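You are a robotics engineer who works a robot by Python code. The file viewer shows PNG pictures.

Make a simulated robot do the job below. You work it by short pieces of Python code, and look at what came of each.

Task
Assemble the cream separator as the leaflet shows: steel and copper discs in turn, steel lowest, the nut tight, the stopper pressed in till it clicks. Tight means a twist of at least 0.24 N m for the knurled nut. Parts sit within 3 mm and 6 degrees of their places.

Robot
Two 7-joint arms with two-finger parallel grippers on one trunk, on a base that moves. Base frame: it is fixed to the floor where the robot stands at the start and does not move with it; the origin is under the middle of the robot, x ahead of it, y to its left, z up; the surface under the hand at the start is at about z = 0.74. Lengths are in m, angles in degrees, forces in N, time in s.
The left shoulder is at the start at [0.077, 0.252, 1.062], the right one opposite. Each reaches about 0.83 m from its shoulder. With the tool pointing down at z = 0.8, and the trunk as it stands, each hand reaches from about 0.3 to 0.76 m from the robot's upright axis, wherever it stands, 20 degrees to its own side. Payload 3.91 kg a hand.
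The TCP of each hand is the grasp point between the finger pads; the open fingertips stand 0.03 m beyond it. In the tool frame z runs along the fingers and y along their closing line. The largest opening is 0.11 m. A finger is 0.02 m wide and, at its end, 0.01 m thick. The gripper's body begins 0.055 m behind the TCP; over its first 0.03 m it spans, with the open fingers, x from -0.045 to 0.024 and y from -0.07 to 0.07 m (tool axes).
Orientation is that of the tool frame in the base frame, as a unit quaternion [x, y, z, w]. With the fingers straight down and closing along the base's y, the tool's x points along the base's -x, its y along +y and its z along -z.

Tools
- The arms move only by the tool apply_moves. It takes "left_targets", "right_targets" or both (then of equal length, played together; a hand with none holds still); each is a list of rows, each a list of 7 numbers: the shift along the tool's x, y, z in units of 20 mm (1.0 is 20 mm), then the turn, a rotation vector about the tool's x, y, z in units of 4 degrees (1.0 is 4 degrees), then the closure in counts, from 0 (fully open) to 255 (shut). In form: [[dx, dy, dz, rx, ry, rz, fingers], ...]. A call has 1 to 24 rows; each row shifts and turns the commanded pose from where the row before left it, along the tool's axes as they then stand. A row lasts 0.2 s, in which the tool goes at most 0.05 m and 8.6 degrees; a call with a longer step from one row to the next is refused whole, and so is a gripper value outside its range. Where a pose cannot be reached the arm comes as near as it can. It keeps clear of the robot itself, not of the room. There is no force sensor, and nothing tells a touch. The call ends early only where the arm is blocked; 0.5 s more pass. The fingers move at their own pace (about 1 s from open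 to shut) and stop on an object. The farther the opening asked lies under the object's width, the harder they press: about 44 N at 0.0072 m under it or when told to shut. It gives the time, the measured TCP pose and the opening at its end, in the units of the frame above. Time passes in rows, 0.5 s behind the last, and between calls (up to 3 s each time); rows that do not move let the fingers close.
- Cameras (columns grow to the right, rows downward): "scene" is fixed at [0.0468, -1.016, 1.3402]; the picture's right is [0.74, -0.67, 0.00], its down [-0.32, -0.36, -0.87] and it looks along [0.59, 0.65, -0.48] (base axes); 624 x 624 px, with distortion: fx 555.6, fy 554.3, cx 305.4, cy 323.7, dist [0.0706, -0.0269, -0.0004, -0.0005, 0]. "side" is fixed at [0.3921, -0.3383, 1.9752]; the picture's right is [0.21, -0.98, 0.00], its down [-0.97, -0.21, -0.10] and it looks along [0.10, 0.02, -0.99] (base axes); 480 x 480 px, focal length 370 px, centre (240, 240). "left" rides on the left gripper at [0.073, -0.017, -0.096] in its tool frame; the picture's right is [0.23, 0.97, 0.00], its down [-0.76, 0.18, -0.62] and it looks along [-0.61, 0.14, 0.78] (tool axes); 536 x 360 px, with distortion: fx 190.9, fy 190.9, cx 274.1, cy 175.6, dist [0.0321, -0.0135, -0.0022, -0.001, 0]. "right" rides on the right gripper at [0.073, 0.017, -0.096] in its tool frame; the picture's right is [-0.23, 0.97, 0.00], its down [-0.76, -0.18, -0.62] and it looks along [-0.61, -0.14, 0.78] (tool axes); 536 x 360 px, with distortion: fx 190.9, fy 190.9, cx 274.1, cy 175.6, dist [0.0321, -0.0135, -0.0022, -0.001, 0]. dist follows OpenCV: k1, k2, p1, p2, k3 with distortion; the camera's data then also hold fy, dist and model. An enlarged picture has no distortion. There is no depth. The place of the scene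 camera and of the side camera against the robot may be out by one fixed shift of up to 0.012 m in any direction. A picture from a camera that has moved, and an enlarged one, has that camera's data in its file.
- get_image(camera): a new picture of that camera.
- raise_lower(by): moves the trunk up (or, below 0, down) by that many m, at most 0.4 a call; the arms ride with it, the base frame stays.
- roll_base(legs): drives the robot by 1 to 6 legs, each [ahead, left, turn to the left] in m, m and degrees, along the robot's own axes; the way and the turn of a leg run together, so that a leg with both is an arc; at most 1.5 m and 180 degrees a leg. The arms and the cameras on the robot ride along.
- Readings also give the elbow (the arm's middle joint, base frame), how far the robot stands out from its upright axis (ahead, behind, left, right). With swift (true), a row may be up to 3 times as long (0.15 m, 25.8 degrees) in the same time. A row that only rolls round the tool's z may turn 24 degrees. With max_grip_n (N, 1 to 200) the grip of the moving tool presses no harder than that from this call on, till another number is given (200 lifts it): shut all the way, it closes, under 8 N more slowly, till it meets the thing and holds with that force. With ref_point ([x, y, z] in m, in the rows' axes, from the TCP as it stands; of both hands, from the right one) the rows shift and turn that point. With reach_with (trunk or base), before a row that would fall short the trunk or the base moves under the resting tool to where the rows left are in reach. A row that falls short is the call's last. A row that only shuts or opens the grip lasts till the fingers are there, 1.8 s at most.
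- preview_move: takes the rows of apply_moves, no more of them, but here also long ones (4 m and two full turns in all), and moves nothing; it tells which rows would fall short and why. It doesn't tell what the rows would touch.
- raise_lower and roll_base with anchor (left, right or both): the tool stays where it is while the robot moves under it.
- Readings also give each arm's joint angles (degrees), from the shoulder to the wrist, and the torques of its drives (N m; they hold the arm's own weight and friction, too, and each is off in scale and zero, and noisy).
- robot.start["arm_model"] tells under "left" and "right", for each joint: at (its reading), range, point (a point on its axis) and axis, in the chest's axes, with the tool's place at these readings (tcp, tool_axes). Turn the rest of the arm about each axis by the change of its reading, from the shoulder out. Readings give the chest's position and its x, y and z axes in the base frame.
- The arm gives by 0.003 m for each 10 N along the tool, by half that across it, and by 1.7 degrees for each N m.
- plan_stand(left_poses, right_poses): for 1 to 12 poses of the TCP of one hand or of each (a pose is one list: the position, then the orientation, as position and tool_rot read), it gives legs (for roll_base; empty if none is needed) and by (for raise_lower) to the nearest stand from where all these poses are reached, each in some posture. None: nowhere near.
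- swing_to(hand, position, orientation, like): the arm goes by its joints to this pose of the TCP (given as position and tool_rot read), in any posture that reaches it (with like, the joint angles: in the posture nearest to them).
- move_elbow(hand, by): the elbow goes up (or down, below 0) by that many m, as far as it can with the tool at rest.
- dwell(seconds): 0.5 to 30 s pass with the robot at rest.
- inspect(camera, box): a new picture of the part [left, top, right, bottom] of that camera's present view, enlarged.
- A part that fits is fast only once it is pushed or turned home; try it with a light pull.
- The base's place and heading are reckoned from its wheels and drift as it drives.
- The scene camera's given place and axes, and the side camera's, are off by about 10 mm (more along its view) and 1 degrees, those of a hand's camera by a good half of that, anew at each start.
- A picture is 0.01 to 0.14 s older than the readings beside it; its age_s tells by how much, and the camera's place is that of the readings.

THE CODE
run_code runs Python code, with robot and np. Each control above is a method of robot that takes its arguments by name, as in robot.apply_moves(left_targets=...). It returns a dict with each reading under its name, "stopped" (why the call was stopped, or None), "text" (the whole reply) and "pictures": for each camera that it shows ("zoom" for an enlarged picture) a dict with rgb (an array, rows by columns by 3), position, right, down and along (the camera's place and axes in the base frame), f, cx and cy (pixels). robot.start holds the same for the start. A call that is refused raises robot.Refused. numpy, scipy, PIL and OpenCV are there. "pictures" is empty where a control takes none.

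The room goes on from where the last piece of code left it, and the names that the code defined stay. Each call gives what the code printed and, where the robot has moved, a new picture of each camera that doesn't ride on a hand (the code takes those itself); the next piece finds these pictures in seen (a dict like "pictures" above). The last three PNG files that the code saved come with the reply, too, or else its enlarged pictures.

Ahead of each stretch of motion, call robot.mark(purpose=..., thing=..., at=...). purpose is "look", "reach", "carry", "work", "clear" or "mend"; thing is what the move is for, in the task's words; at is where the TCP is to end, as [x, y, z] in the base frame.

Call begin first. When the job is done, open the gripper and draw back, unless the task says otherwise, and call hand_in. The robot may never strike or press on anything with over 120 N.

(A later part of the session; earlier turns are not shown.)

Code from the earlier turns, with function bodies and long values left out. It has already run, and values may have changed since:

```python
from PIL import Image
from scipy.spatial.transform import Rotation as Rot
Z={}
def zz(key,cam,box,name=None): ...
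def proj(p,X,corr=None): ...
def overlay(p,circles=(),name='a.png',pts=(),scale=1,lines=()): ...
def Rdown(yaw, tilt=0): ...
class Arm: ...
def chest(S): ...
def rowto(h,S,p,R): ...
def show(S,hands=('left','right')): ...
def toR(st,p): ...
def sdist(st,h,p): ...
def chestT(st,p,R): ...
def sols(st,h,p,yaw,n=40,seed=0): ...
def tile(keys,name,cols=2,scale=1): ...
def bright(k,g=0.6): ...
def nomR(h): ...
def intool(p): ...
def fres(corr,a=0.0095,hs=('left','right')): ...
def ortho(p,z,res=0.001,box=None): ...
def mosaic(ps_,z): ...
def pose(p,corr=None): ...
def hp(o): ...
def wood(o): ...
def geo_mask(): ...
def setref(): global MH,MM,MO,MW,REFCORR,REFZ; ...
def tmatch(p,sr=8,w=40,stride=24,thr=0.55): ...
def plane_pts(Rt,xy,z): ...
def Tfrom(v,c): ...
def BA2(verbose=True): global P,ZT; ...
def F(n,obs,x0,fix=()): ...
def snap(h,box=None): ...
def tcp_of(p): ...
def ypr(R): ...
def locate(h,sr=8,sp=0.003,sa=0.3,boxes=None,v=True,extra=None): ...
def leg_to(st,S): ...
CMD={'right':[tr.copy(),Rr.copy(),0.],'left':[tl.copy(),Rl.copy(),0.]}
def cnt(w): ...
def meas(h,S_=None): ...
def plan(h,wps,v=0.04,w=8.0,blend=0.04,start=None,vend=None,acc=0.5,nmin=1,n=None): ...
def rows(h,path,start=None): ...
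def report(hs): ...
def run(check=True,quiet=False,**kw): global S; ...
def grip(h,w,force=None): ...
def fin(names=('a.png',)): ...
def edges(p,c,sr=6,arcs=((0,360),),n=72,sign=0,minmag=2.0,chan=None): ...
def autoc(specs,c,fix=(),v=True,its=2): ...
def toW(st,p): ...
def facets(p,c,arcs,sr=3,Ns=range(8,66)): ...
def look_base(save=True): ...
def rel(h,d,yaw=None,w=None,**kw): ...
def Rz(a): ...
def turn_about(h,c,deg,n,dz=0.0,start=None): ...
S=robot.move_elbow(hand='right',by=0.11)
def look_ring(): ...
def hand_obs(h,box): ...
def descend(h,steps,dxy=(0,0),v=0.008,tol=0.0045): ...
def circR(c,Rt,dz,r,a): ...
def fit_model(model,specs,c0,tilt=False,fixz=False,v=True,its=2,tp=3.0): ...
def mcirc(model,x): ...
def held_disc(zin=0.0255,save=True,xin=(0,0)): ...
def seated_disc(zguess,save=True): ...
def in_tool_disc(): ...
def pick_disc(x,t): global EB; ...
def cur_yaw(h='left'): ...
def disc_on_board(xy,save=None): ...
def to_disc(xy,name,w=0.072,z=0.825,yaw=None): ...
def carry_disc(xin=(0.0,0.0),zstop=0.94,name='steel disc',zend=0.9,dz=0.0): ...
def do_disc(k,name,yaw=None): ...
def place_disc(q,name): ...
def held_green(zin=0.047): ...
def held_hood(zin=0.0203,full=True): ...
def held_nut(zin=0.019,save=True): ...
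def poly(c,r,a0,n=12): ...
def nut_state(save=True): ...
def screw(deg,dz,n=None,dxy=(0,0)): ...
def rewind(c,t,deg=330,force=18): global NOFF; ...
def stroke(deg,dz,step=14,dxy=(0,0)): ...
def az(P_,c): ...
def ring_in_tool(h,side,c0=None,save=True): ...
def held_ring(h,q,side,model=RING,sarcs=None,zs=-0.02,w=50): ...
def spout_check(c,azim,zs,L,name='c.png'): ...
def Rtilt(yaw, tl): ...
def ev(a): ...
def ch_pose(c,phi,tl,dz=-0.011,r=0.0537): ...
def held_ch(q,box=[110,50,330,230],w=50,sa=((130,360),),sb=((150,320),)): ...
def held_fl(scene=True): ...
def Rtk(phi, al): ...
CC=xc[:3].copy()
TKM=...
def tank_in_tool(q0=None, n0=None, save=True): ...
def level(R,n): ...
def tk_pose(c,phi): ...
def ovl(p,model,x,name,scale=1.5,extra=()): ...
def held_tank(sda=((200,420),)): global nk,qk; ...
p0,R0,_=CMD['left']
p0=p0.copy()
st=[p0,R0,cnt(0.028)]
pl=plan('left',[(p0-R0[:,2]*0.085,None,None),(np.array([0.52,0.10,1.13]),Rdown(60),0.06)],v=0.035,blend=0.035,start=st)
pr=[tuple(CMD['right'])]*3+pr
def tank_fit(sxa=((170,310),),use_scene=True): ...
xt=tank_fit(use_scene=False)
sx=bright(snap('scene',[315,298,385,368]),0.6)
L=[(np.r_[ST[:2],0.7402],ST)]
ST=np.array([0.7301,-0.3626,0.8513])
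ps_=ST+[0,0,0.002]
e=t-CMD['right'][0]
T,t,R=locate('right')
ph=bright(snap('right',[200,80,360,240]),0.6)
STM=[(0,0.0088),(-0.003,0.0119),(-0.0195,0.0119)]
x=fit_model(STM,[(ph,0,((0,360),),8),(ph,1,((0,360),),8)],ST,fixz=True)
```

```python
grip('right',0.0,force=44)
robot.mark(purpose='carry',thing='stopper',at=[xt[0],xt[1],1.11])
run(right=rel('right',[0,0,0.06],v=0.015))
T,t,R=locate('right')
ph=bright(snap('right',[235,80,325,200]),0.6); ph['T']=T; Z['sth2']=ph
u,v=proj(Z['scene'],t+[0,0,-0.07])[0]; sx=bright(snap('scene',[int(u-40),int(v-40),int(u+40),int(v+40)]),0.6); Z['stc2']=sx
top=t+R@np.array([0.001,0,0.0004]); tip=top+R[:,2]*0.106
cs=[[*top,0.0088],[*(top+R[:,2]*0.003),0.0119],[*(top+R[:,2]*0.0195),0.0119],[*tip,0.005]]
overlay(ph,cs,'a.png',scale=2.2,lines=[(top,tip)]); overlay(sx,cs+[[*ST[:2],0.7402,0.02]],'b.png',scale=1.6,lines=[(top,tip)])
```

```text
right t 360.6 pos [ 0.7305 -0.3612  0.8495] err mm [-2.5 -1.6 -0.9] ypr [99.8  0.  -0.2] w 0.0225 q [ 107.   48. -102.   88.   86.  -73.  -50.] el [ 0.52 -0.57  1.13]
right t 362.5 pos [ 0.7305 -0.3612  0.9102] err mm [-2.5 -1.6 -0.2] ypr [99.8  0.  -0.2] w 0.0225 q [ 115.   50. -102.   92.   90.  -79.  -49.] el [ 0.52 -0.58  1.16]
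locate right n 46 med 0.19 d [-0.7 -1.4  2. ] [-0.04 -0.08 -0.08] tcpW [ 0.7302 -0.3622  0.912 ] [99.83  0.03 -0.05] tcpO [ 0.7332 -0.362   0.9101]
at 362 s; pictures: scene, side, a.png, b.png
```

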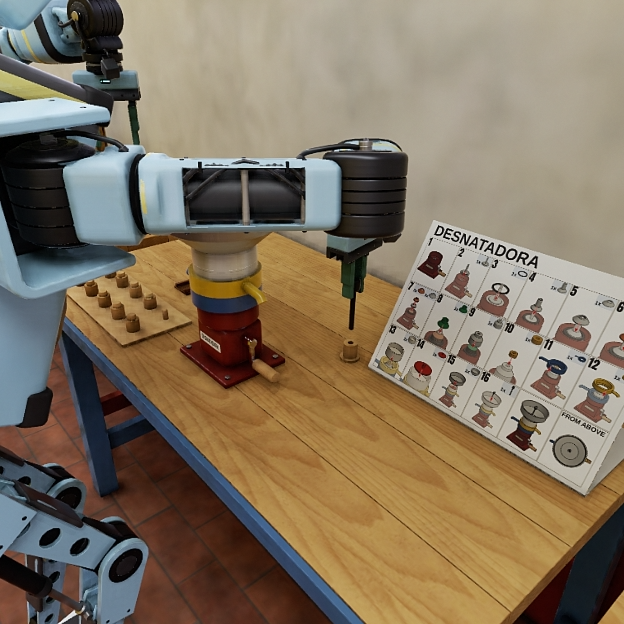

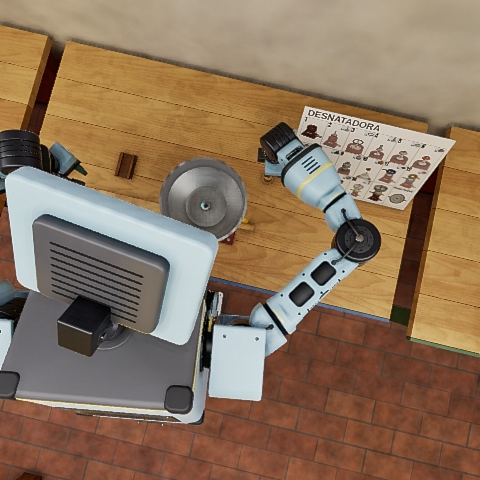

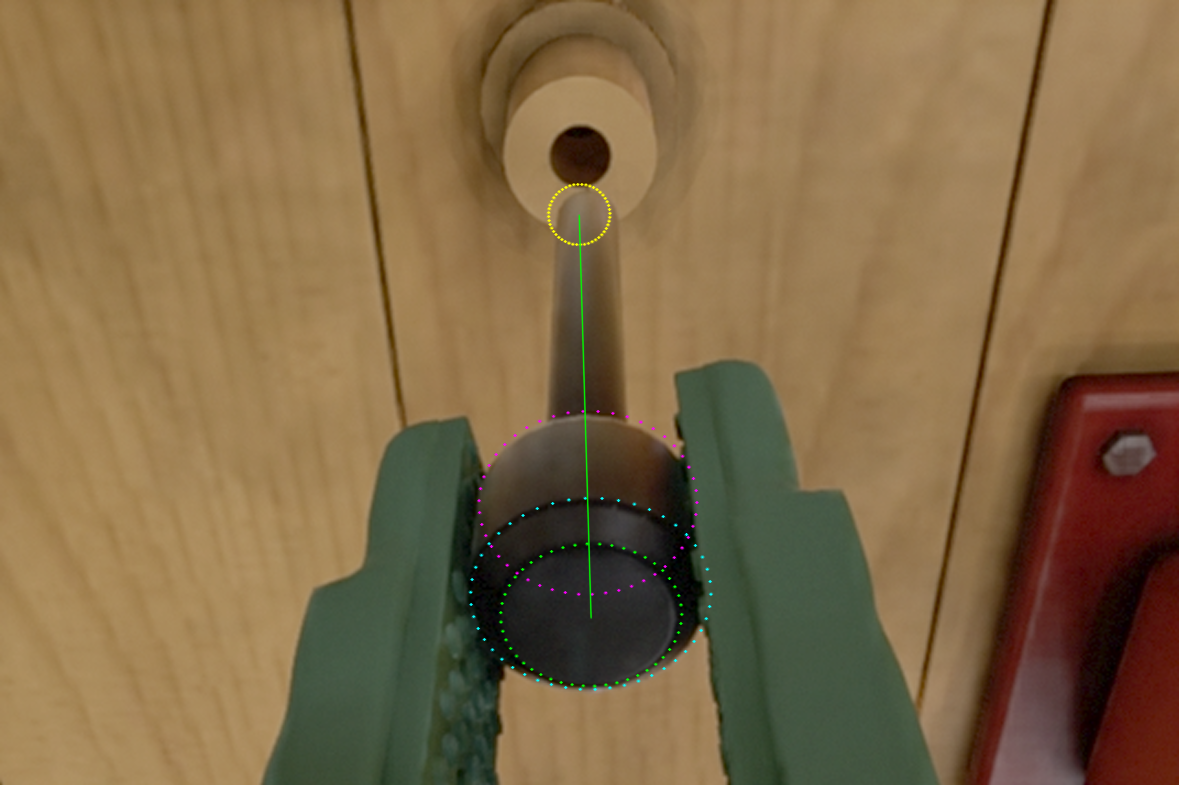

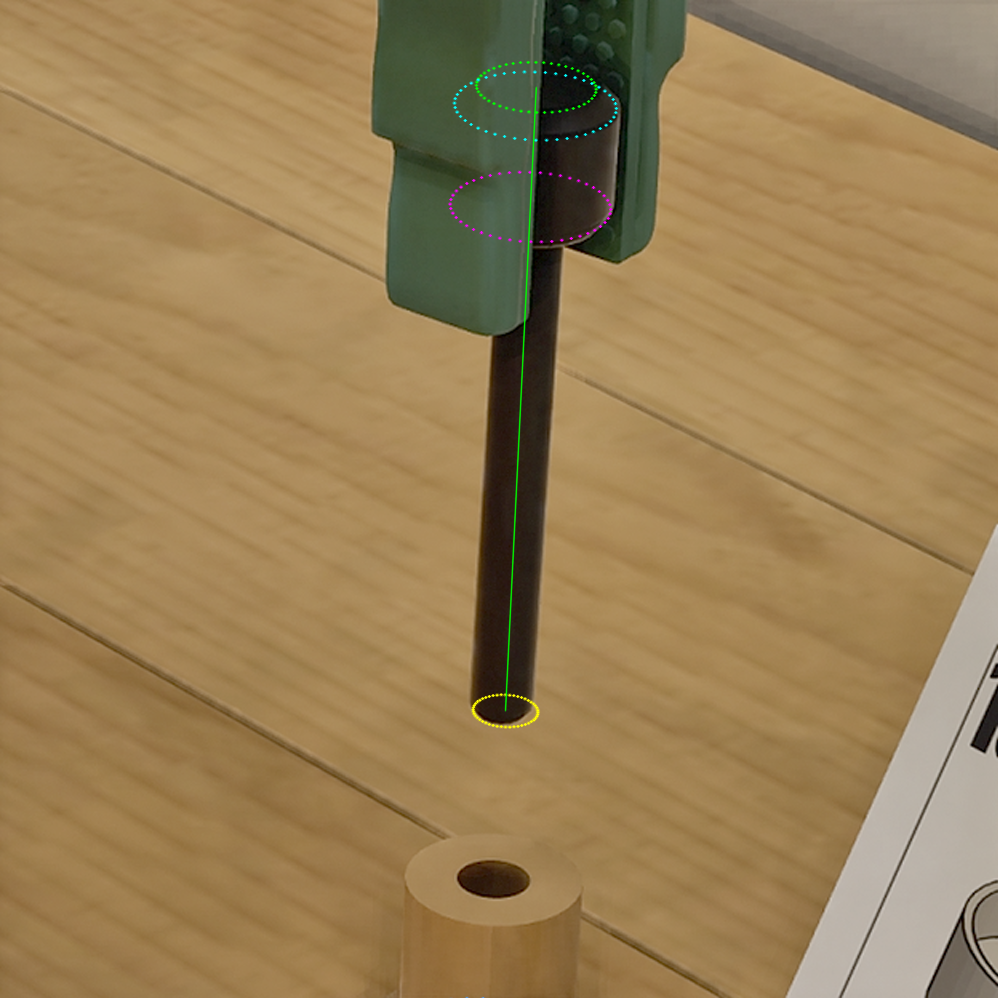

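```python
qtip=np.array([0.0009,0.0008,0.1065]); qtop=np.array([0.001,-0.0002,0.0004])
ns=-(qtip-qtop)/np.linalg.norm(qtip-qtop)
R2=level(Rdown(100),ns); NZ=np.r_[xt[:2],1.0711+TKM[4][0]]; print(NZ,ypr(R2))
e2=np.array([-0.002,-0.0018,0.0018])
p2=NZ+[0,0,0.012]-R2@qtip-e2
p0=CMD['right'][0].copy()
path=plan('right',[(np.array([0.725,-0.357,1.12]),None,None),(np.array([0.675,-0.315,1.208]),R2,None),(np.r_[p2[:2],1.208],None,None),(p2,None,None)],v=0.04,blend=[0.06,0.04,0.05])
for p_,R_,_ in path:
    c=p_+R_@qtip; print(c.round(3),round(float(np.linalg.norm(c[:2]-NZ[:2])),3))
print(robot.preview_move(right_targets=rows('right',path))['text'])
```

```text
[ 0.5543 -0.2115  1.0017] (100.00025447899158, 0.5411737670587966, 0.04058984055815152)
[ 0.732 -0.361  0.814] 0.232
[ 0.731 -0.36   0.842] 0.231
[ 0.729 -0.36   0.879] 0.229
[ 0.728 -0.359  0.917] 0.228
[ 0.727 -0.359  0.955] 0.227
[ 0.723 -0.356  0.993] 0.222
[ 0.713 -0.348  1.028] 0.209
[ 0.698 -0.336  1.061] 0.19
[ 0.679 -0.319  1.088] 0.165
[ 0.653 -0.296  1.101] 0.13
[ 0.624 -0.271  1.101] 0.092
[ 0.596 -0.245  1.101] 0.054
[ 0.569 -0.221  1.094] 0.017
[ 0.556 -0.21   1.063] 0.003
[ 0.556 -0.21   1.035] 0.003
[ 0.556 -0.21   1.018] 0.003
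[ 0.556 -0.21   1.012] 0.003
every row is in reach
at 362 s; pictures: scene, side
```

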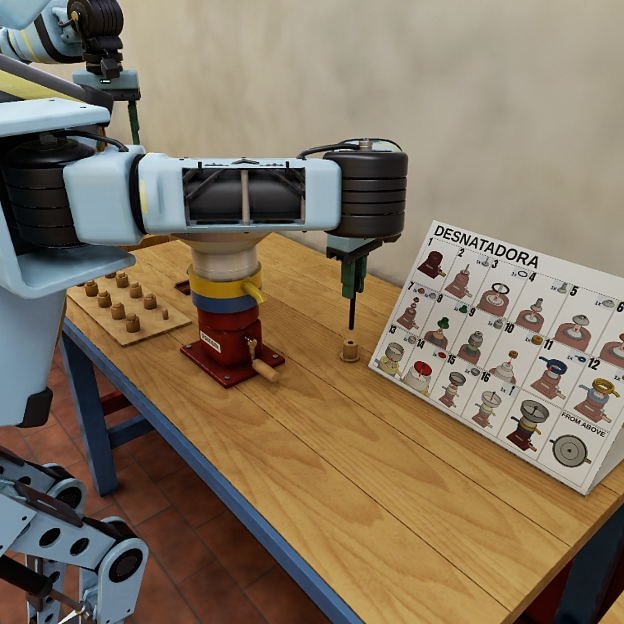

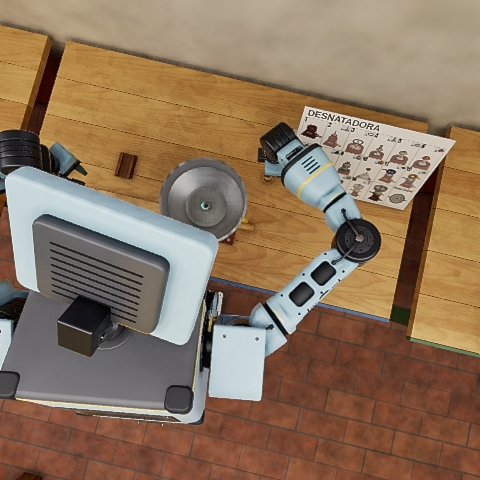

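```python
robot.mark(purpose='carry',thing='stopper',at=list(p2))
run(right=path)
def nozzle_in_tool(save=True,tipz=None):
    # tank pose in the tool's frame from the hand camera alone
    tm,Rm_=meas('right'); Rn=CMD['right'][1]; tn=CMD['right'][0]+e2
    p=intool(snap('right',[80,0,480,240])); p['T']=(Rn,tn)
    pz=bright(intool(snap('right',[240,70,320,150])),0.7); pz['T']=(Rn,tn)
    c0=np.r_[NZ[:2],1.0711]; Y=cur_yaw('right')
    x=fit_model(TKM,[(p,1,((Y+60,Y+130),(Y+230,Y+300)),10),(p,2,((Y+40,Y+320),),10),(p,3,((Y+60,Y+300),),10),(pz,4,((Y+50,Y+310),),25)],c0,tilt=True,its=4,tp=0.5)
    Rt=Rot.from_rotvec([x[3],x[4],0]).as_matrix(); nz=x[:3]+Rt@[0,0,TKM[4][0]]; tip=tn+Rn@qtip; top=tn+Rn@qtop
    print('  nozzle-tip mm (W axes)',((nz-tip)*1e3).round(2),' nozzle in tool',(Rn.T@(nz-tn)*1e3).round(2))
    if save:
        ovl(p,TKM[:5],x,'a.png',1.6); ovl(pz,[TKM[4],TKM[7]],x,'b.png',2,extra=[[*tip,0.0035],[*(tip+[0,0,0.003]),0.0049]])
    return nz-tip,x
dn,xn=nozzle_in_tool(); print(S['right_joint torques'])
```

```text
right t 366.2 pos [ 0.5542 -0.2087  1.1185] err mm [-1.7  0.   0. ] ypr [99.8  0.5  0.3] w 0.0225 q [142.  37. -94. 119. 115. -91. -11.] el [ 0.53 -0.52  1.29]
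  fit [ 0.552  -0.2101  1.0716] tilt [-0.9 -0.5] med 0.3 n 168
  nozzle-tip mm (W axes) [ -1.64   0.29 -11.47]  nozzle in tool [  0.32   2.47 117.96]
[14.29, -1.17, 7.05, -3.84, 0.04, 0.11, 0.03]
at 366 s; pictures: scene, side, a.png, b.png
```

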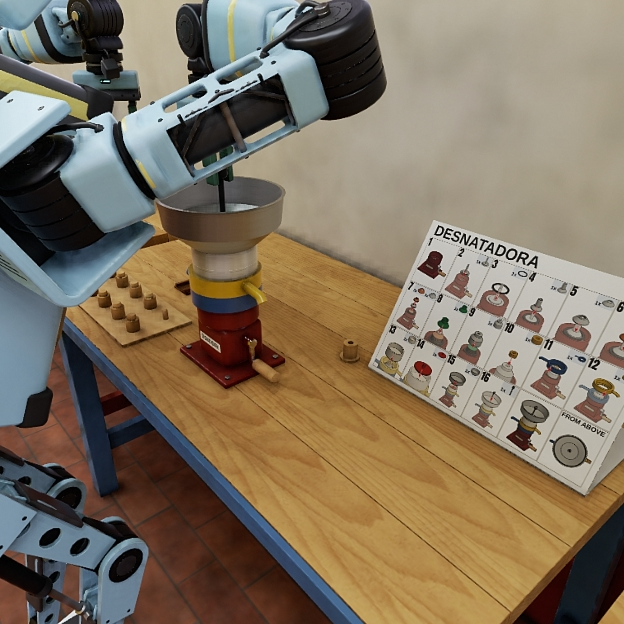

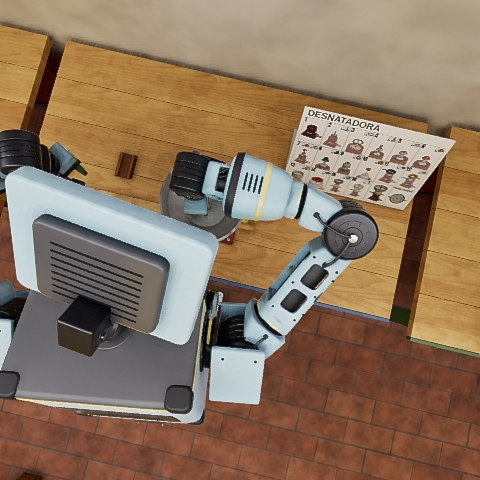

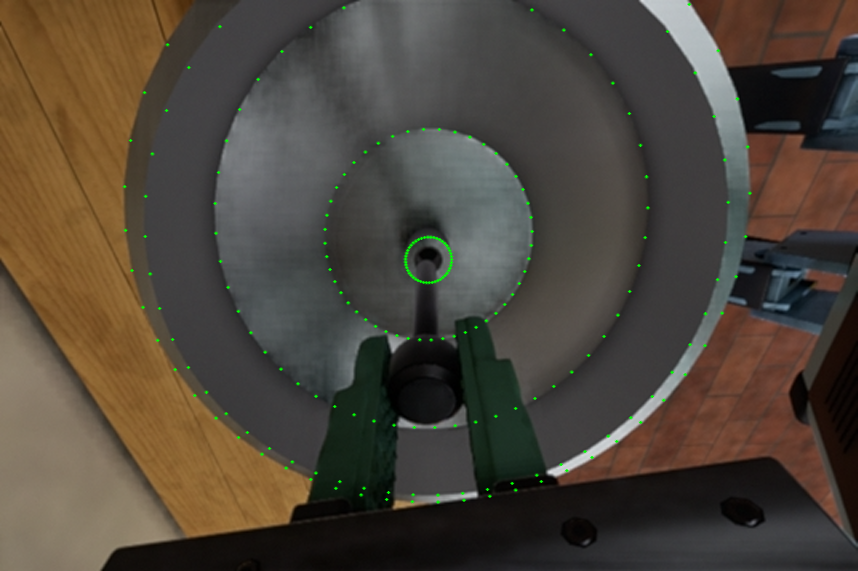

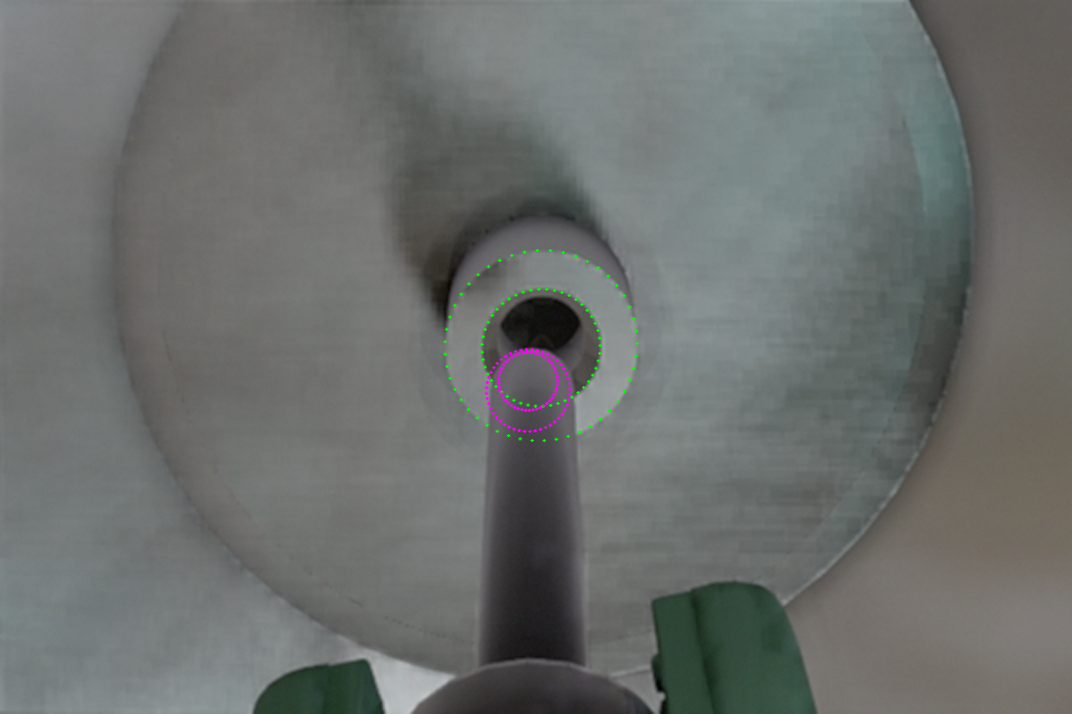

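```python
qtip=np.array([0.0009,0.0011,0.1065])
tq0=np.array(S['right_joint torques']); z0=meas('right')[0][2]-CMD['right'][0][2]
p0=CMD['right'][0].copy(); d=np.array([-0.0012,0.0,0])
run(right=plan('right',[(p0+d+[0,0,-0.008],None,None),(p0+d+[0,0,-0.0175],None,None)],v=0.006,blend=0.003))
dn,xn=nozzle_in_tool(); print(S['right_joint torques'])
u,v=proj(Z['scene'],np.r_[NZ[:2],1.04])[0]; sx=bright(snap('scene',[int(u-70),int(v-70),int(u+70),int(v+70)]),0.7)
overlay(sx,[[*NZ[:2],1.0711,0.1093],[*CC,0.0578]],'c.png',scale=1.6,lines=[(NZ,NZ+[0,0,0.1])])
```

```text
right t 367.8 pos [ 0.5522 -0.2099  1.101 ] err mm [-2.5 -1.2  0. ] ypr [99.8  0.5  0.3] w 0.0225 q [140.  38. -95. 121. 113. -89. -10.] el [ 0.53 -0.52  1.28]
  fit [ 0.5527 -0.2096  1.0718] tilt [-1.  -0.5] med 0.25 n 168
  nozzle-tip mm (W axes) [0.51 0.77 6.19]  nozzle in tool [  0.24   0.4  100.32]
[13.76, -0.69, 6.94, -3.28, 0.1, 0.0, 0.07]
at 368 s; pictures: scene, side, a.png, b.png, c.png
```

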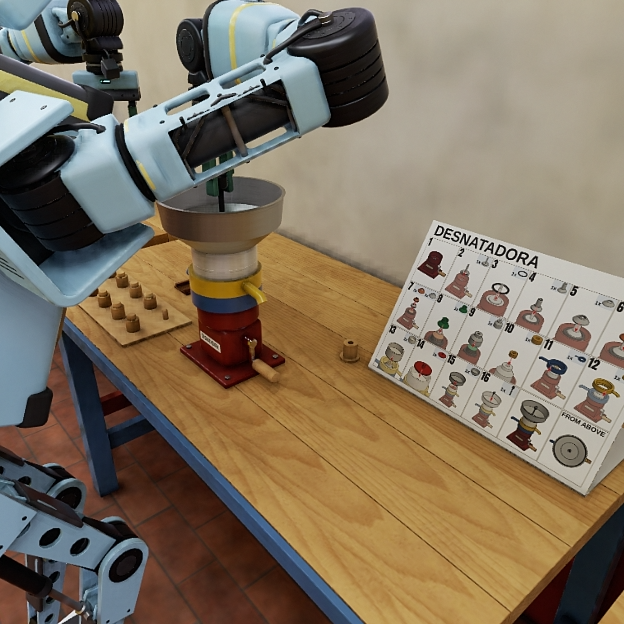

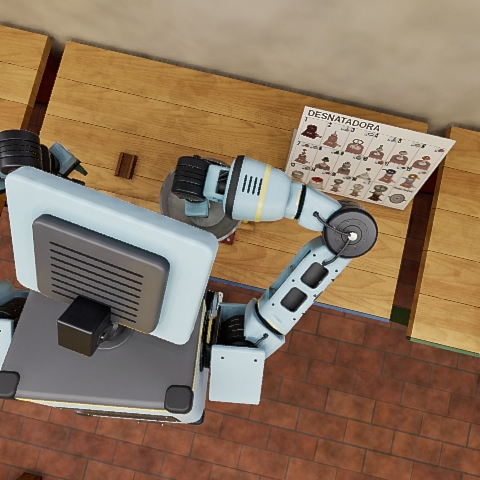

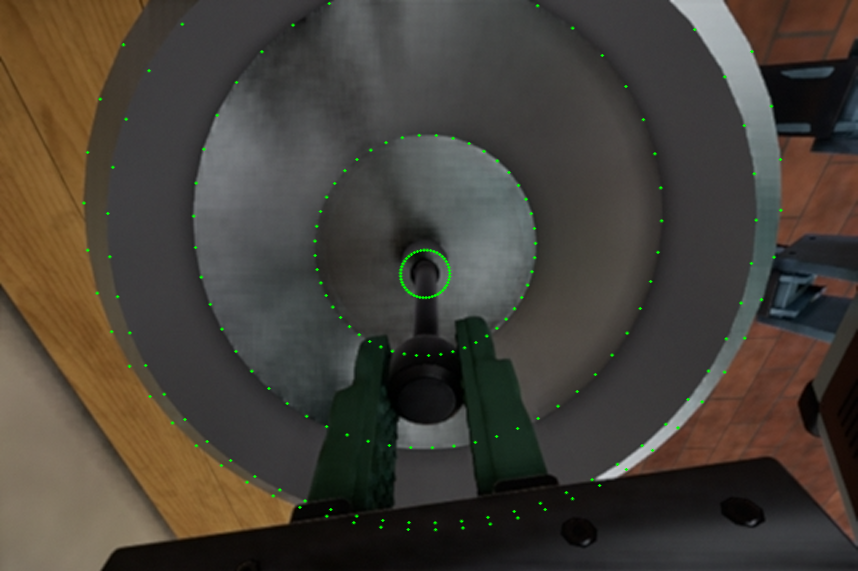

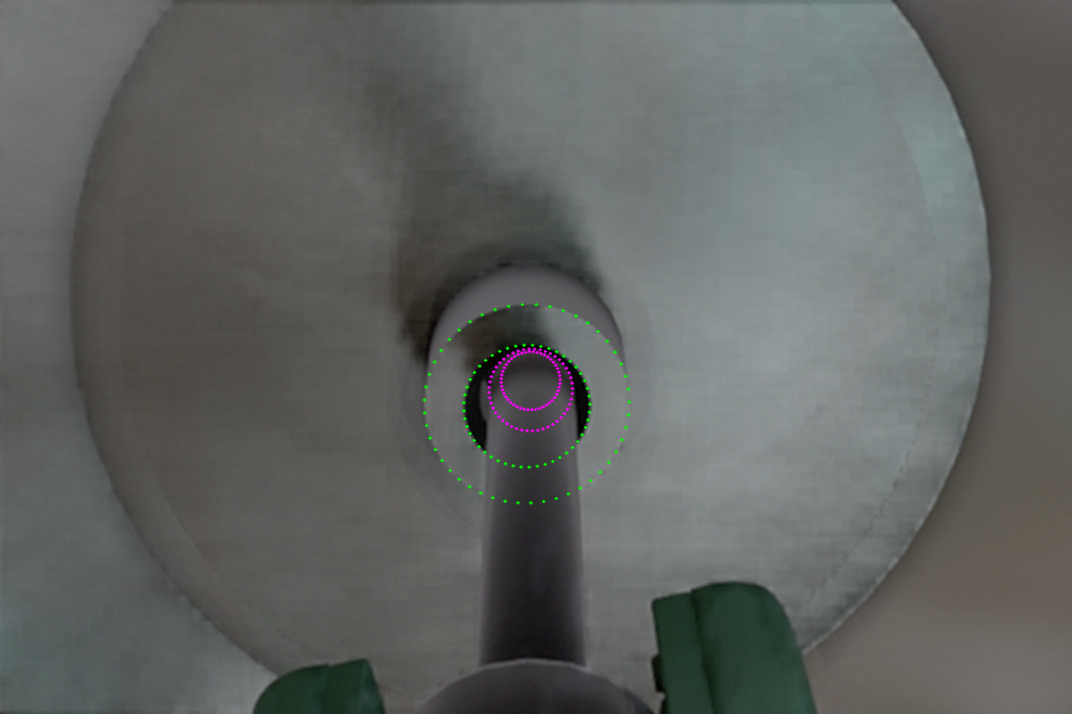

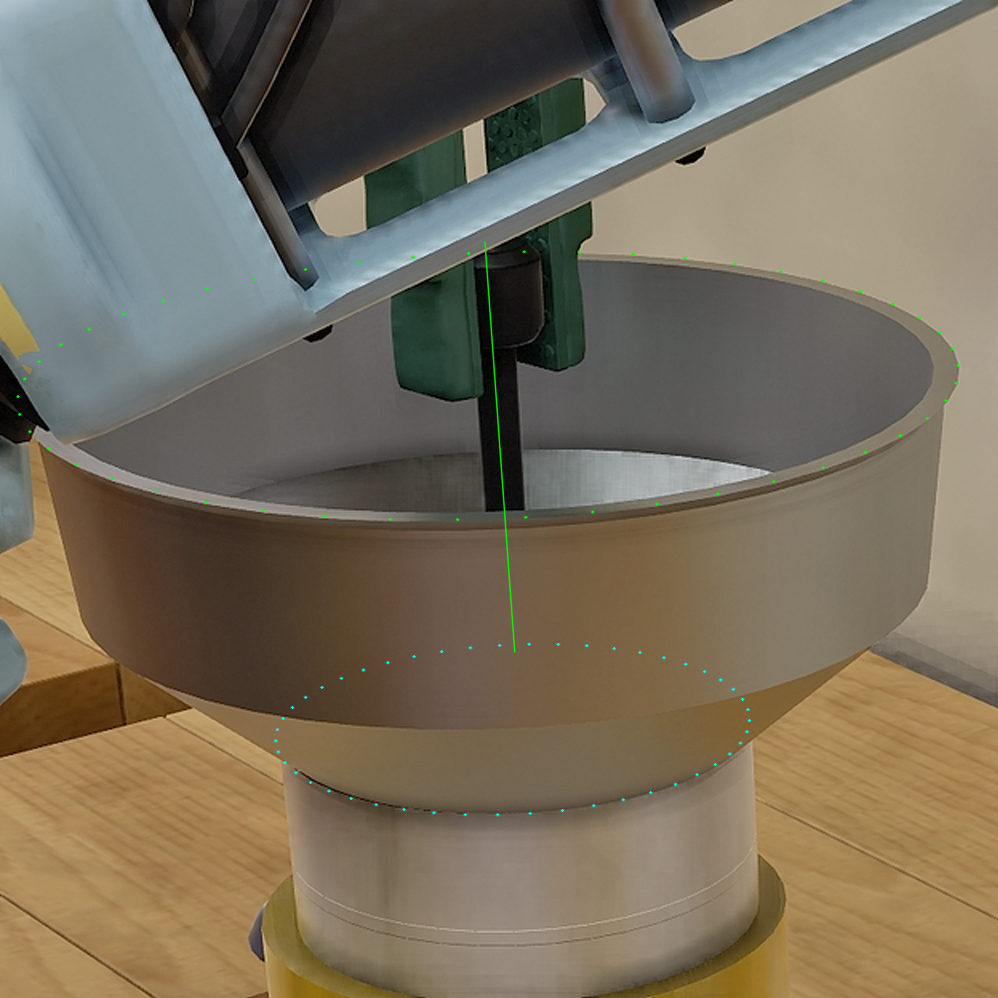

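```python
import io,contextlib
def head_in_tool():
    Rn=Rdown(0); tn=np.array([0,0,1.0]); p=bright(intool(snap('right',[235,120,325,200])),0.6); p['T']=(Rn,tn)
    x=fit_model(STM,[(p,0,((0,360),),10),(p,2,((130,230),),10)],tn+Rn@qtop,v=False,its=3)
    return Rn.T@(x[:3]-tn),p,x
PR=[]
def state(save=False):
    global NZ
    with contextlib.redirect_stdout(io.StringIO()):
        dn,xn=nozzle_in_tool2(save)
    h,_,_=head_in_tool()
    row=dict(cmd=CMD['right'][0][2],depth=dn[2],lag=dn[2],lagS=meas('right')[0][2]-CMD['right'][0][2],tq=S['right_joint torques'],head=h,dxy=dn[:2]); PR.append(row)
    give=(PR[0]['cmd']-row['cmd'])-(row['depth']-PR[0]['depth'])
    print('cmd %.4f depth %.1f give %.1f (reading %.1f) dxy %s head %s'%(row['cmd'],row['depth']*1e3,give*1e3,row['lagS']*1e3,(dn[:2]*1e3).round(1),(h*1e3).round(1)),row['tq'][:4]); return give
def nozzle_in_tool2(save):
    global e2
    e2=np.array([-0.002,-0.0018,0.0018+meas('right')[0][2]-CMD['right'][0][2]])
    return nozzle_in_tool(save)
state()
robot.mark(purpose='work',thing='stopper',at=[NZ[0],NZ[1],1.09])
for i in range(4):
    run(right=rel('right',[0.0003 if i==0 else 0,0.0004 if i==0 else 0,-0.005],v=0.005),quiet=True)
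    g=state(save=True)
    if g>0.003: break
```

```text
cmd 1.1010 depth 6.2 give 0.0 (reading 0.0) dxy [0.5 0.8] head [-0.5 -0.5  1.4] [13.76, -0.69, 6.94, -3.28]
cmd 1.0960 depth 11.2 give 0.0 (reading 0.9) dxy [0.5 0.4] head [-0.6 -0.5  1.5] [13.78, -0.53, 7.05, -3.44]
cmd 1.0910 depth 14.0 give 2.2 (reading 2.8) dxy [0.1 0.1] head [-0.7 -0.5  1.7] [12.73, -0.93, 5.54, -3.09]
cmd 1.0860 depth 14.0 give 7.2 (reading 7.8) dxy [0.1 0.1] head [-0.4 -0.6  1.3] [8.22, -2.03, 2.69, -1.73]
at 371 s; pictures: scene, side, a.png, b.png
```

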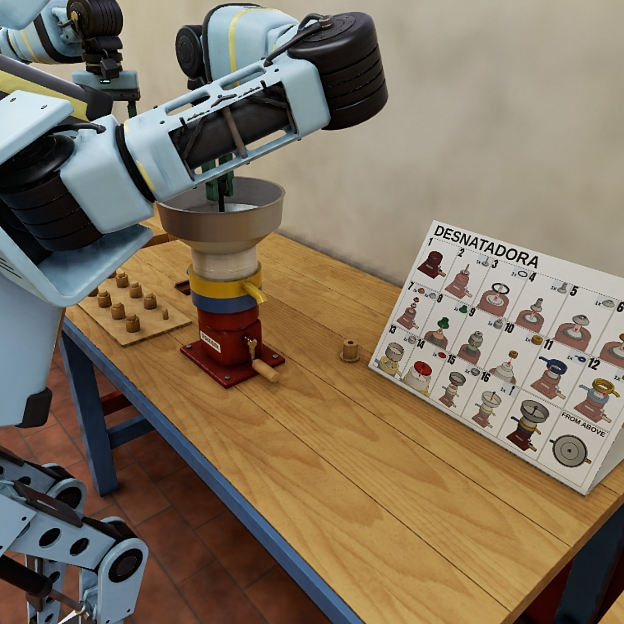

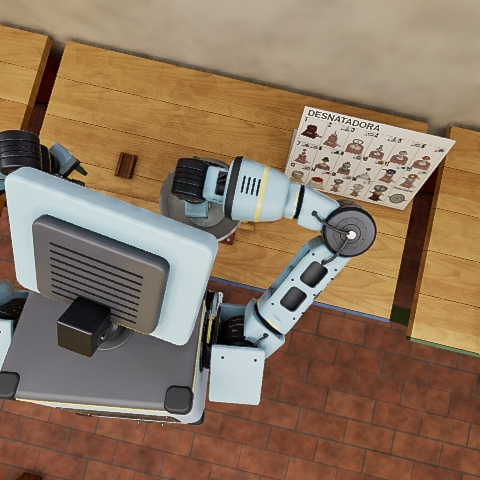

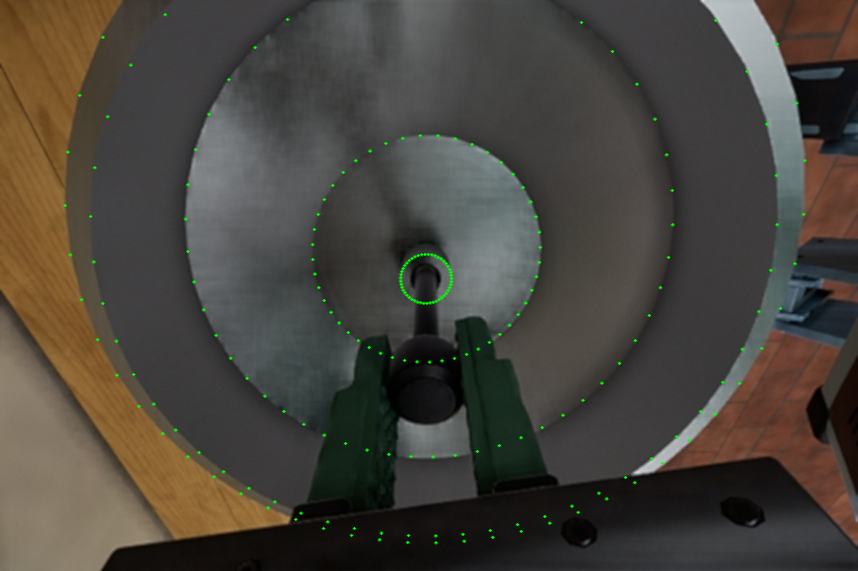

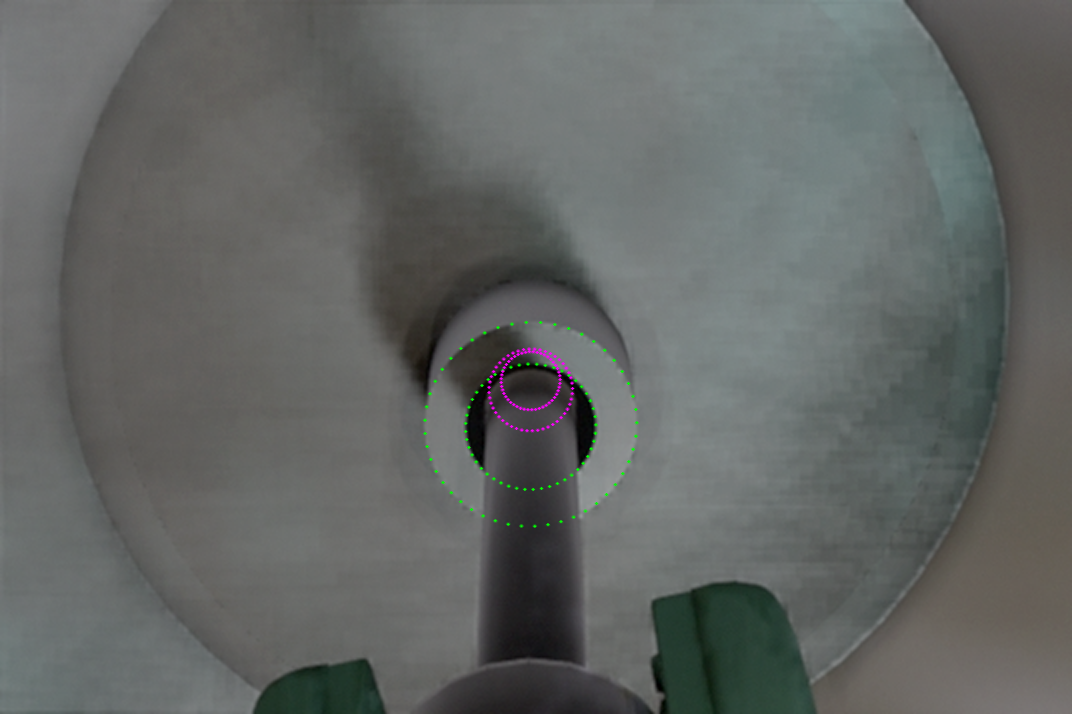

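```python
run(right=rel('right',[0,0,-0.004],v=0.004),quiet=True)
g=state(save=True); print(S['text'][:600])
u,v=proj(Z['scene'],np.r_[NZ[:2],1.0])[0]; BX=[int(u-70),int(v-70),int(u+70),int(v+70)]
sx0=bright(snap('scene',BX),0.7); Image.fromarray(np.asarray(sx0['rgb']).astype(np.uint8)).resize((1000,1000),Image.BICUBIC).save('c.png')
```

```text
cmd 1.0820 depth 14.0 give 11.2 (reading 11.8) dxy [ 0.2 -0.1] head [-0.6 -0.7  1.6] [5.28, -2.1, 0.58, -0.44]
t: 371.4
left_position: [0.5231, 0.0991, 1.1317]
left_tool_rot: [-0.501, 0.866, 0.001, 0.003]
left_grip_width: 0.0599
left_joint angles: [130.1, 44.6, -79.0, 118.8, -69.1, 103.6, -50.0]
left_joint torques: [13.48, -0.75, 4.67, -1.78, 0.35, 0.1, 0.07]
left_elbow: [0.3954, 0.3657, 1.2389]
right_position: [0.5557, -0.2097, 1.0938]
right_tool_rot: [0.765, -0.644, 0.005, -0.005]
right_grip_width: 0.0224
right_joint angles: [139.0, 37.5, -94.9, 121.5, 111.3, -88.6, -9.1]
right_joint torques: [5.28, -2.1, 0.58, -0.44, 0.07, 0.75, 0.11]
right_elbow: [0.5299, -0.5185, 1.2795]
right joints allow a turn
at 371 s; pictures: scene, side, a.png, b.png, c.png
```

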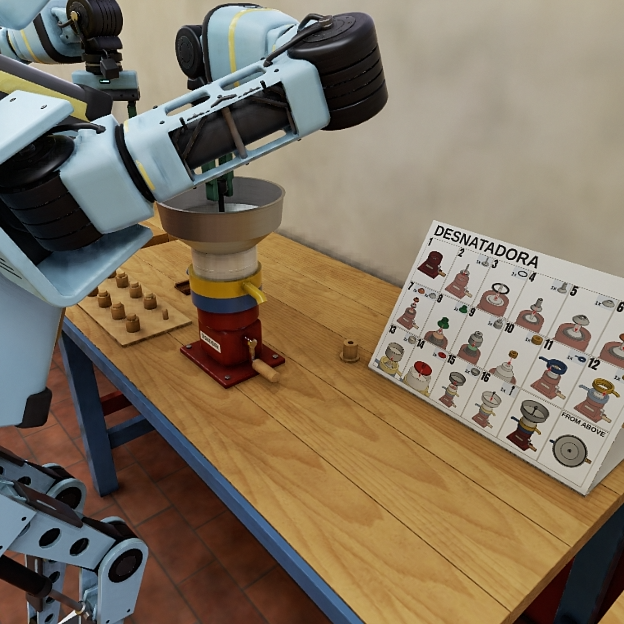

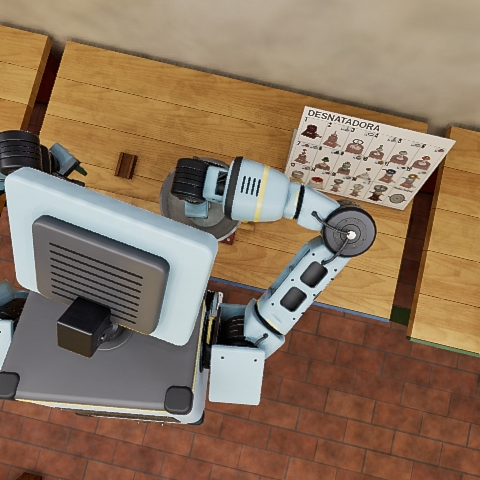

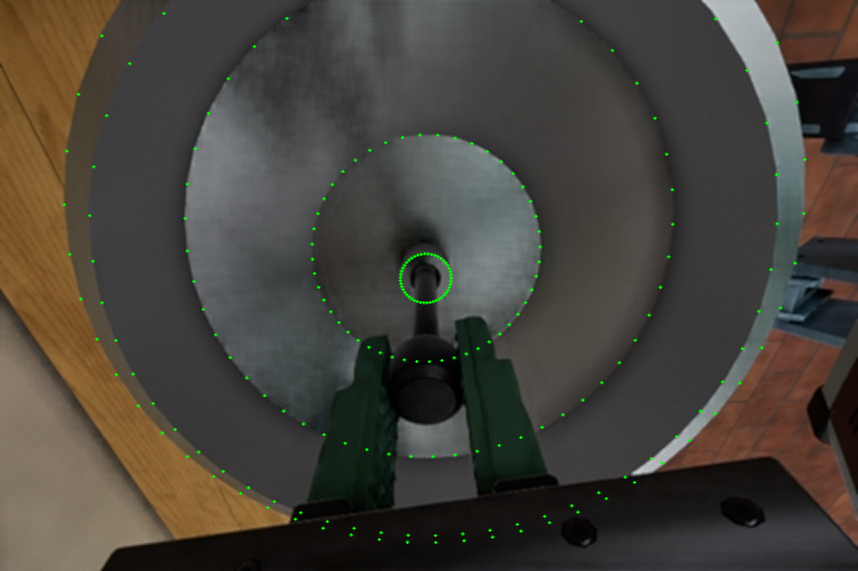

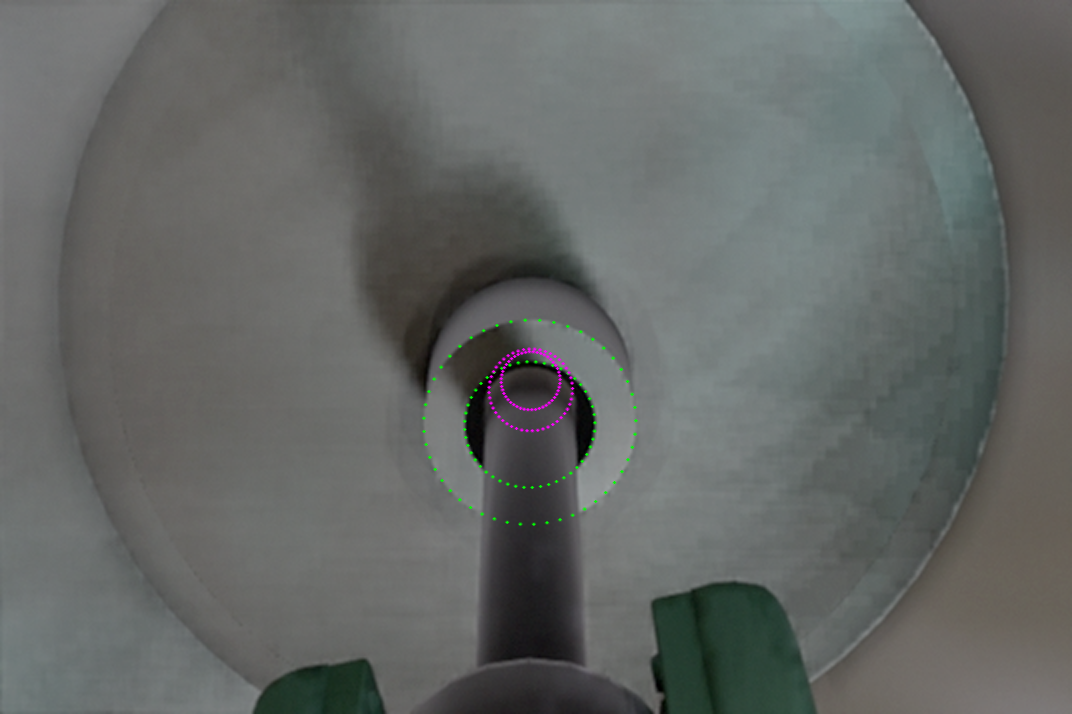

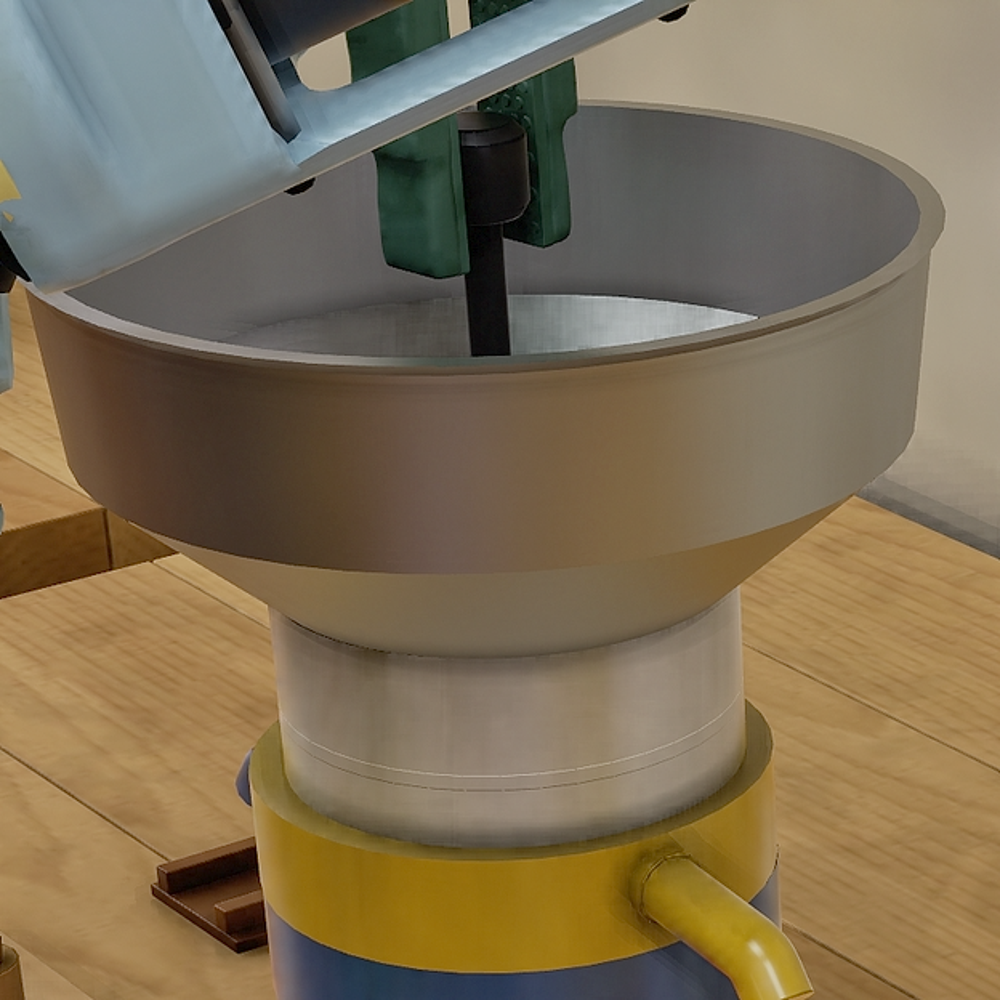

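```python
robot.mark(purpose='work',thing='stopper',at=[NZ[0],NZ[1],1.098])
run(right=rel('right',[0,0,0.0147],v=0.005),quiet=True)
g=state(save=True)
sx1=bright(snap('scene',BX),0.7); Image.fromarray(np.asarray(sx1['rgb']).astype(np.uint8)).resize((1000,1000),Image.BICUBIC).save('c.png')
xs=fit_model(TKM,[(sx1,0,((250,400),),8),(sx1,5,((170,310),),8),(sx1,6,((170,310),),8)],np.r_[NZ[:2],1.072],tilt=True,its=3)
xs0=fit_model(TKM,[(sx0,0,((250,400),),8),(sx0,5,((170,310),),8),(sx0,6,((170,310),),8)],np.r_[NZ[:2],1.071],tilt=True,its=3)
```

```text
cmd 1.0967 depth 14.0 give -3.5 (reading -0.3) dxy [ 0.2 -0.2] head [-0.6 -0.5  1.5] [16.05, 0.37, 8.38, -3.93]
  fit [ 0.557  -0.2084  1.0714] tilt [-0.3  0.1] med 0.35 n 80
  fit [ 0.5567 -0.2084  1.0693] tilt [ 0.  -0.2] med 0.32 n 84
at 373 s; pictures: scene, side, a.png, b.png, c.png
```

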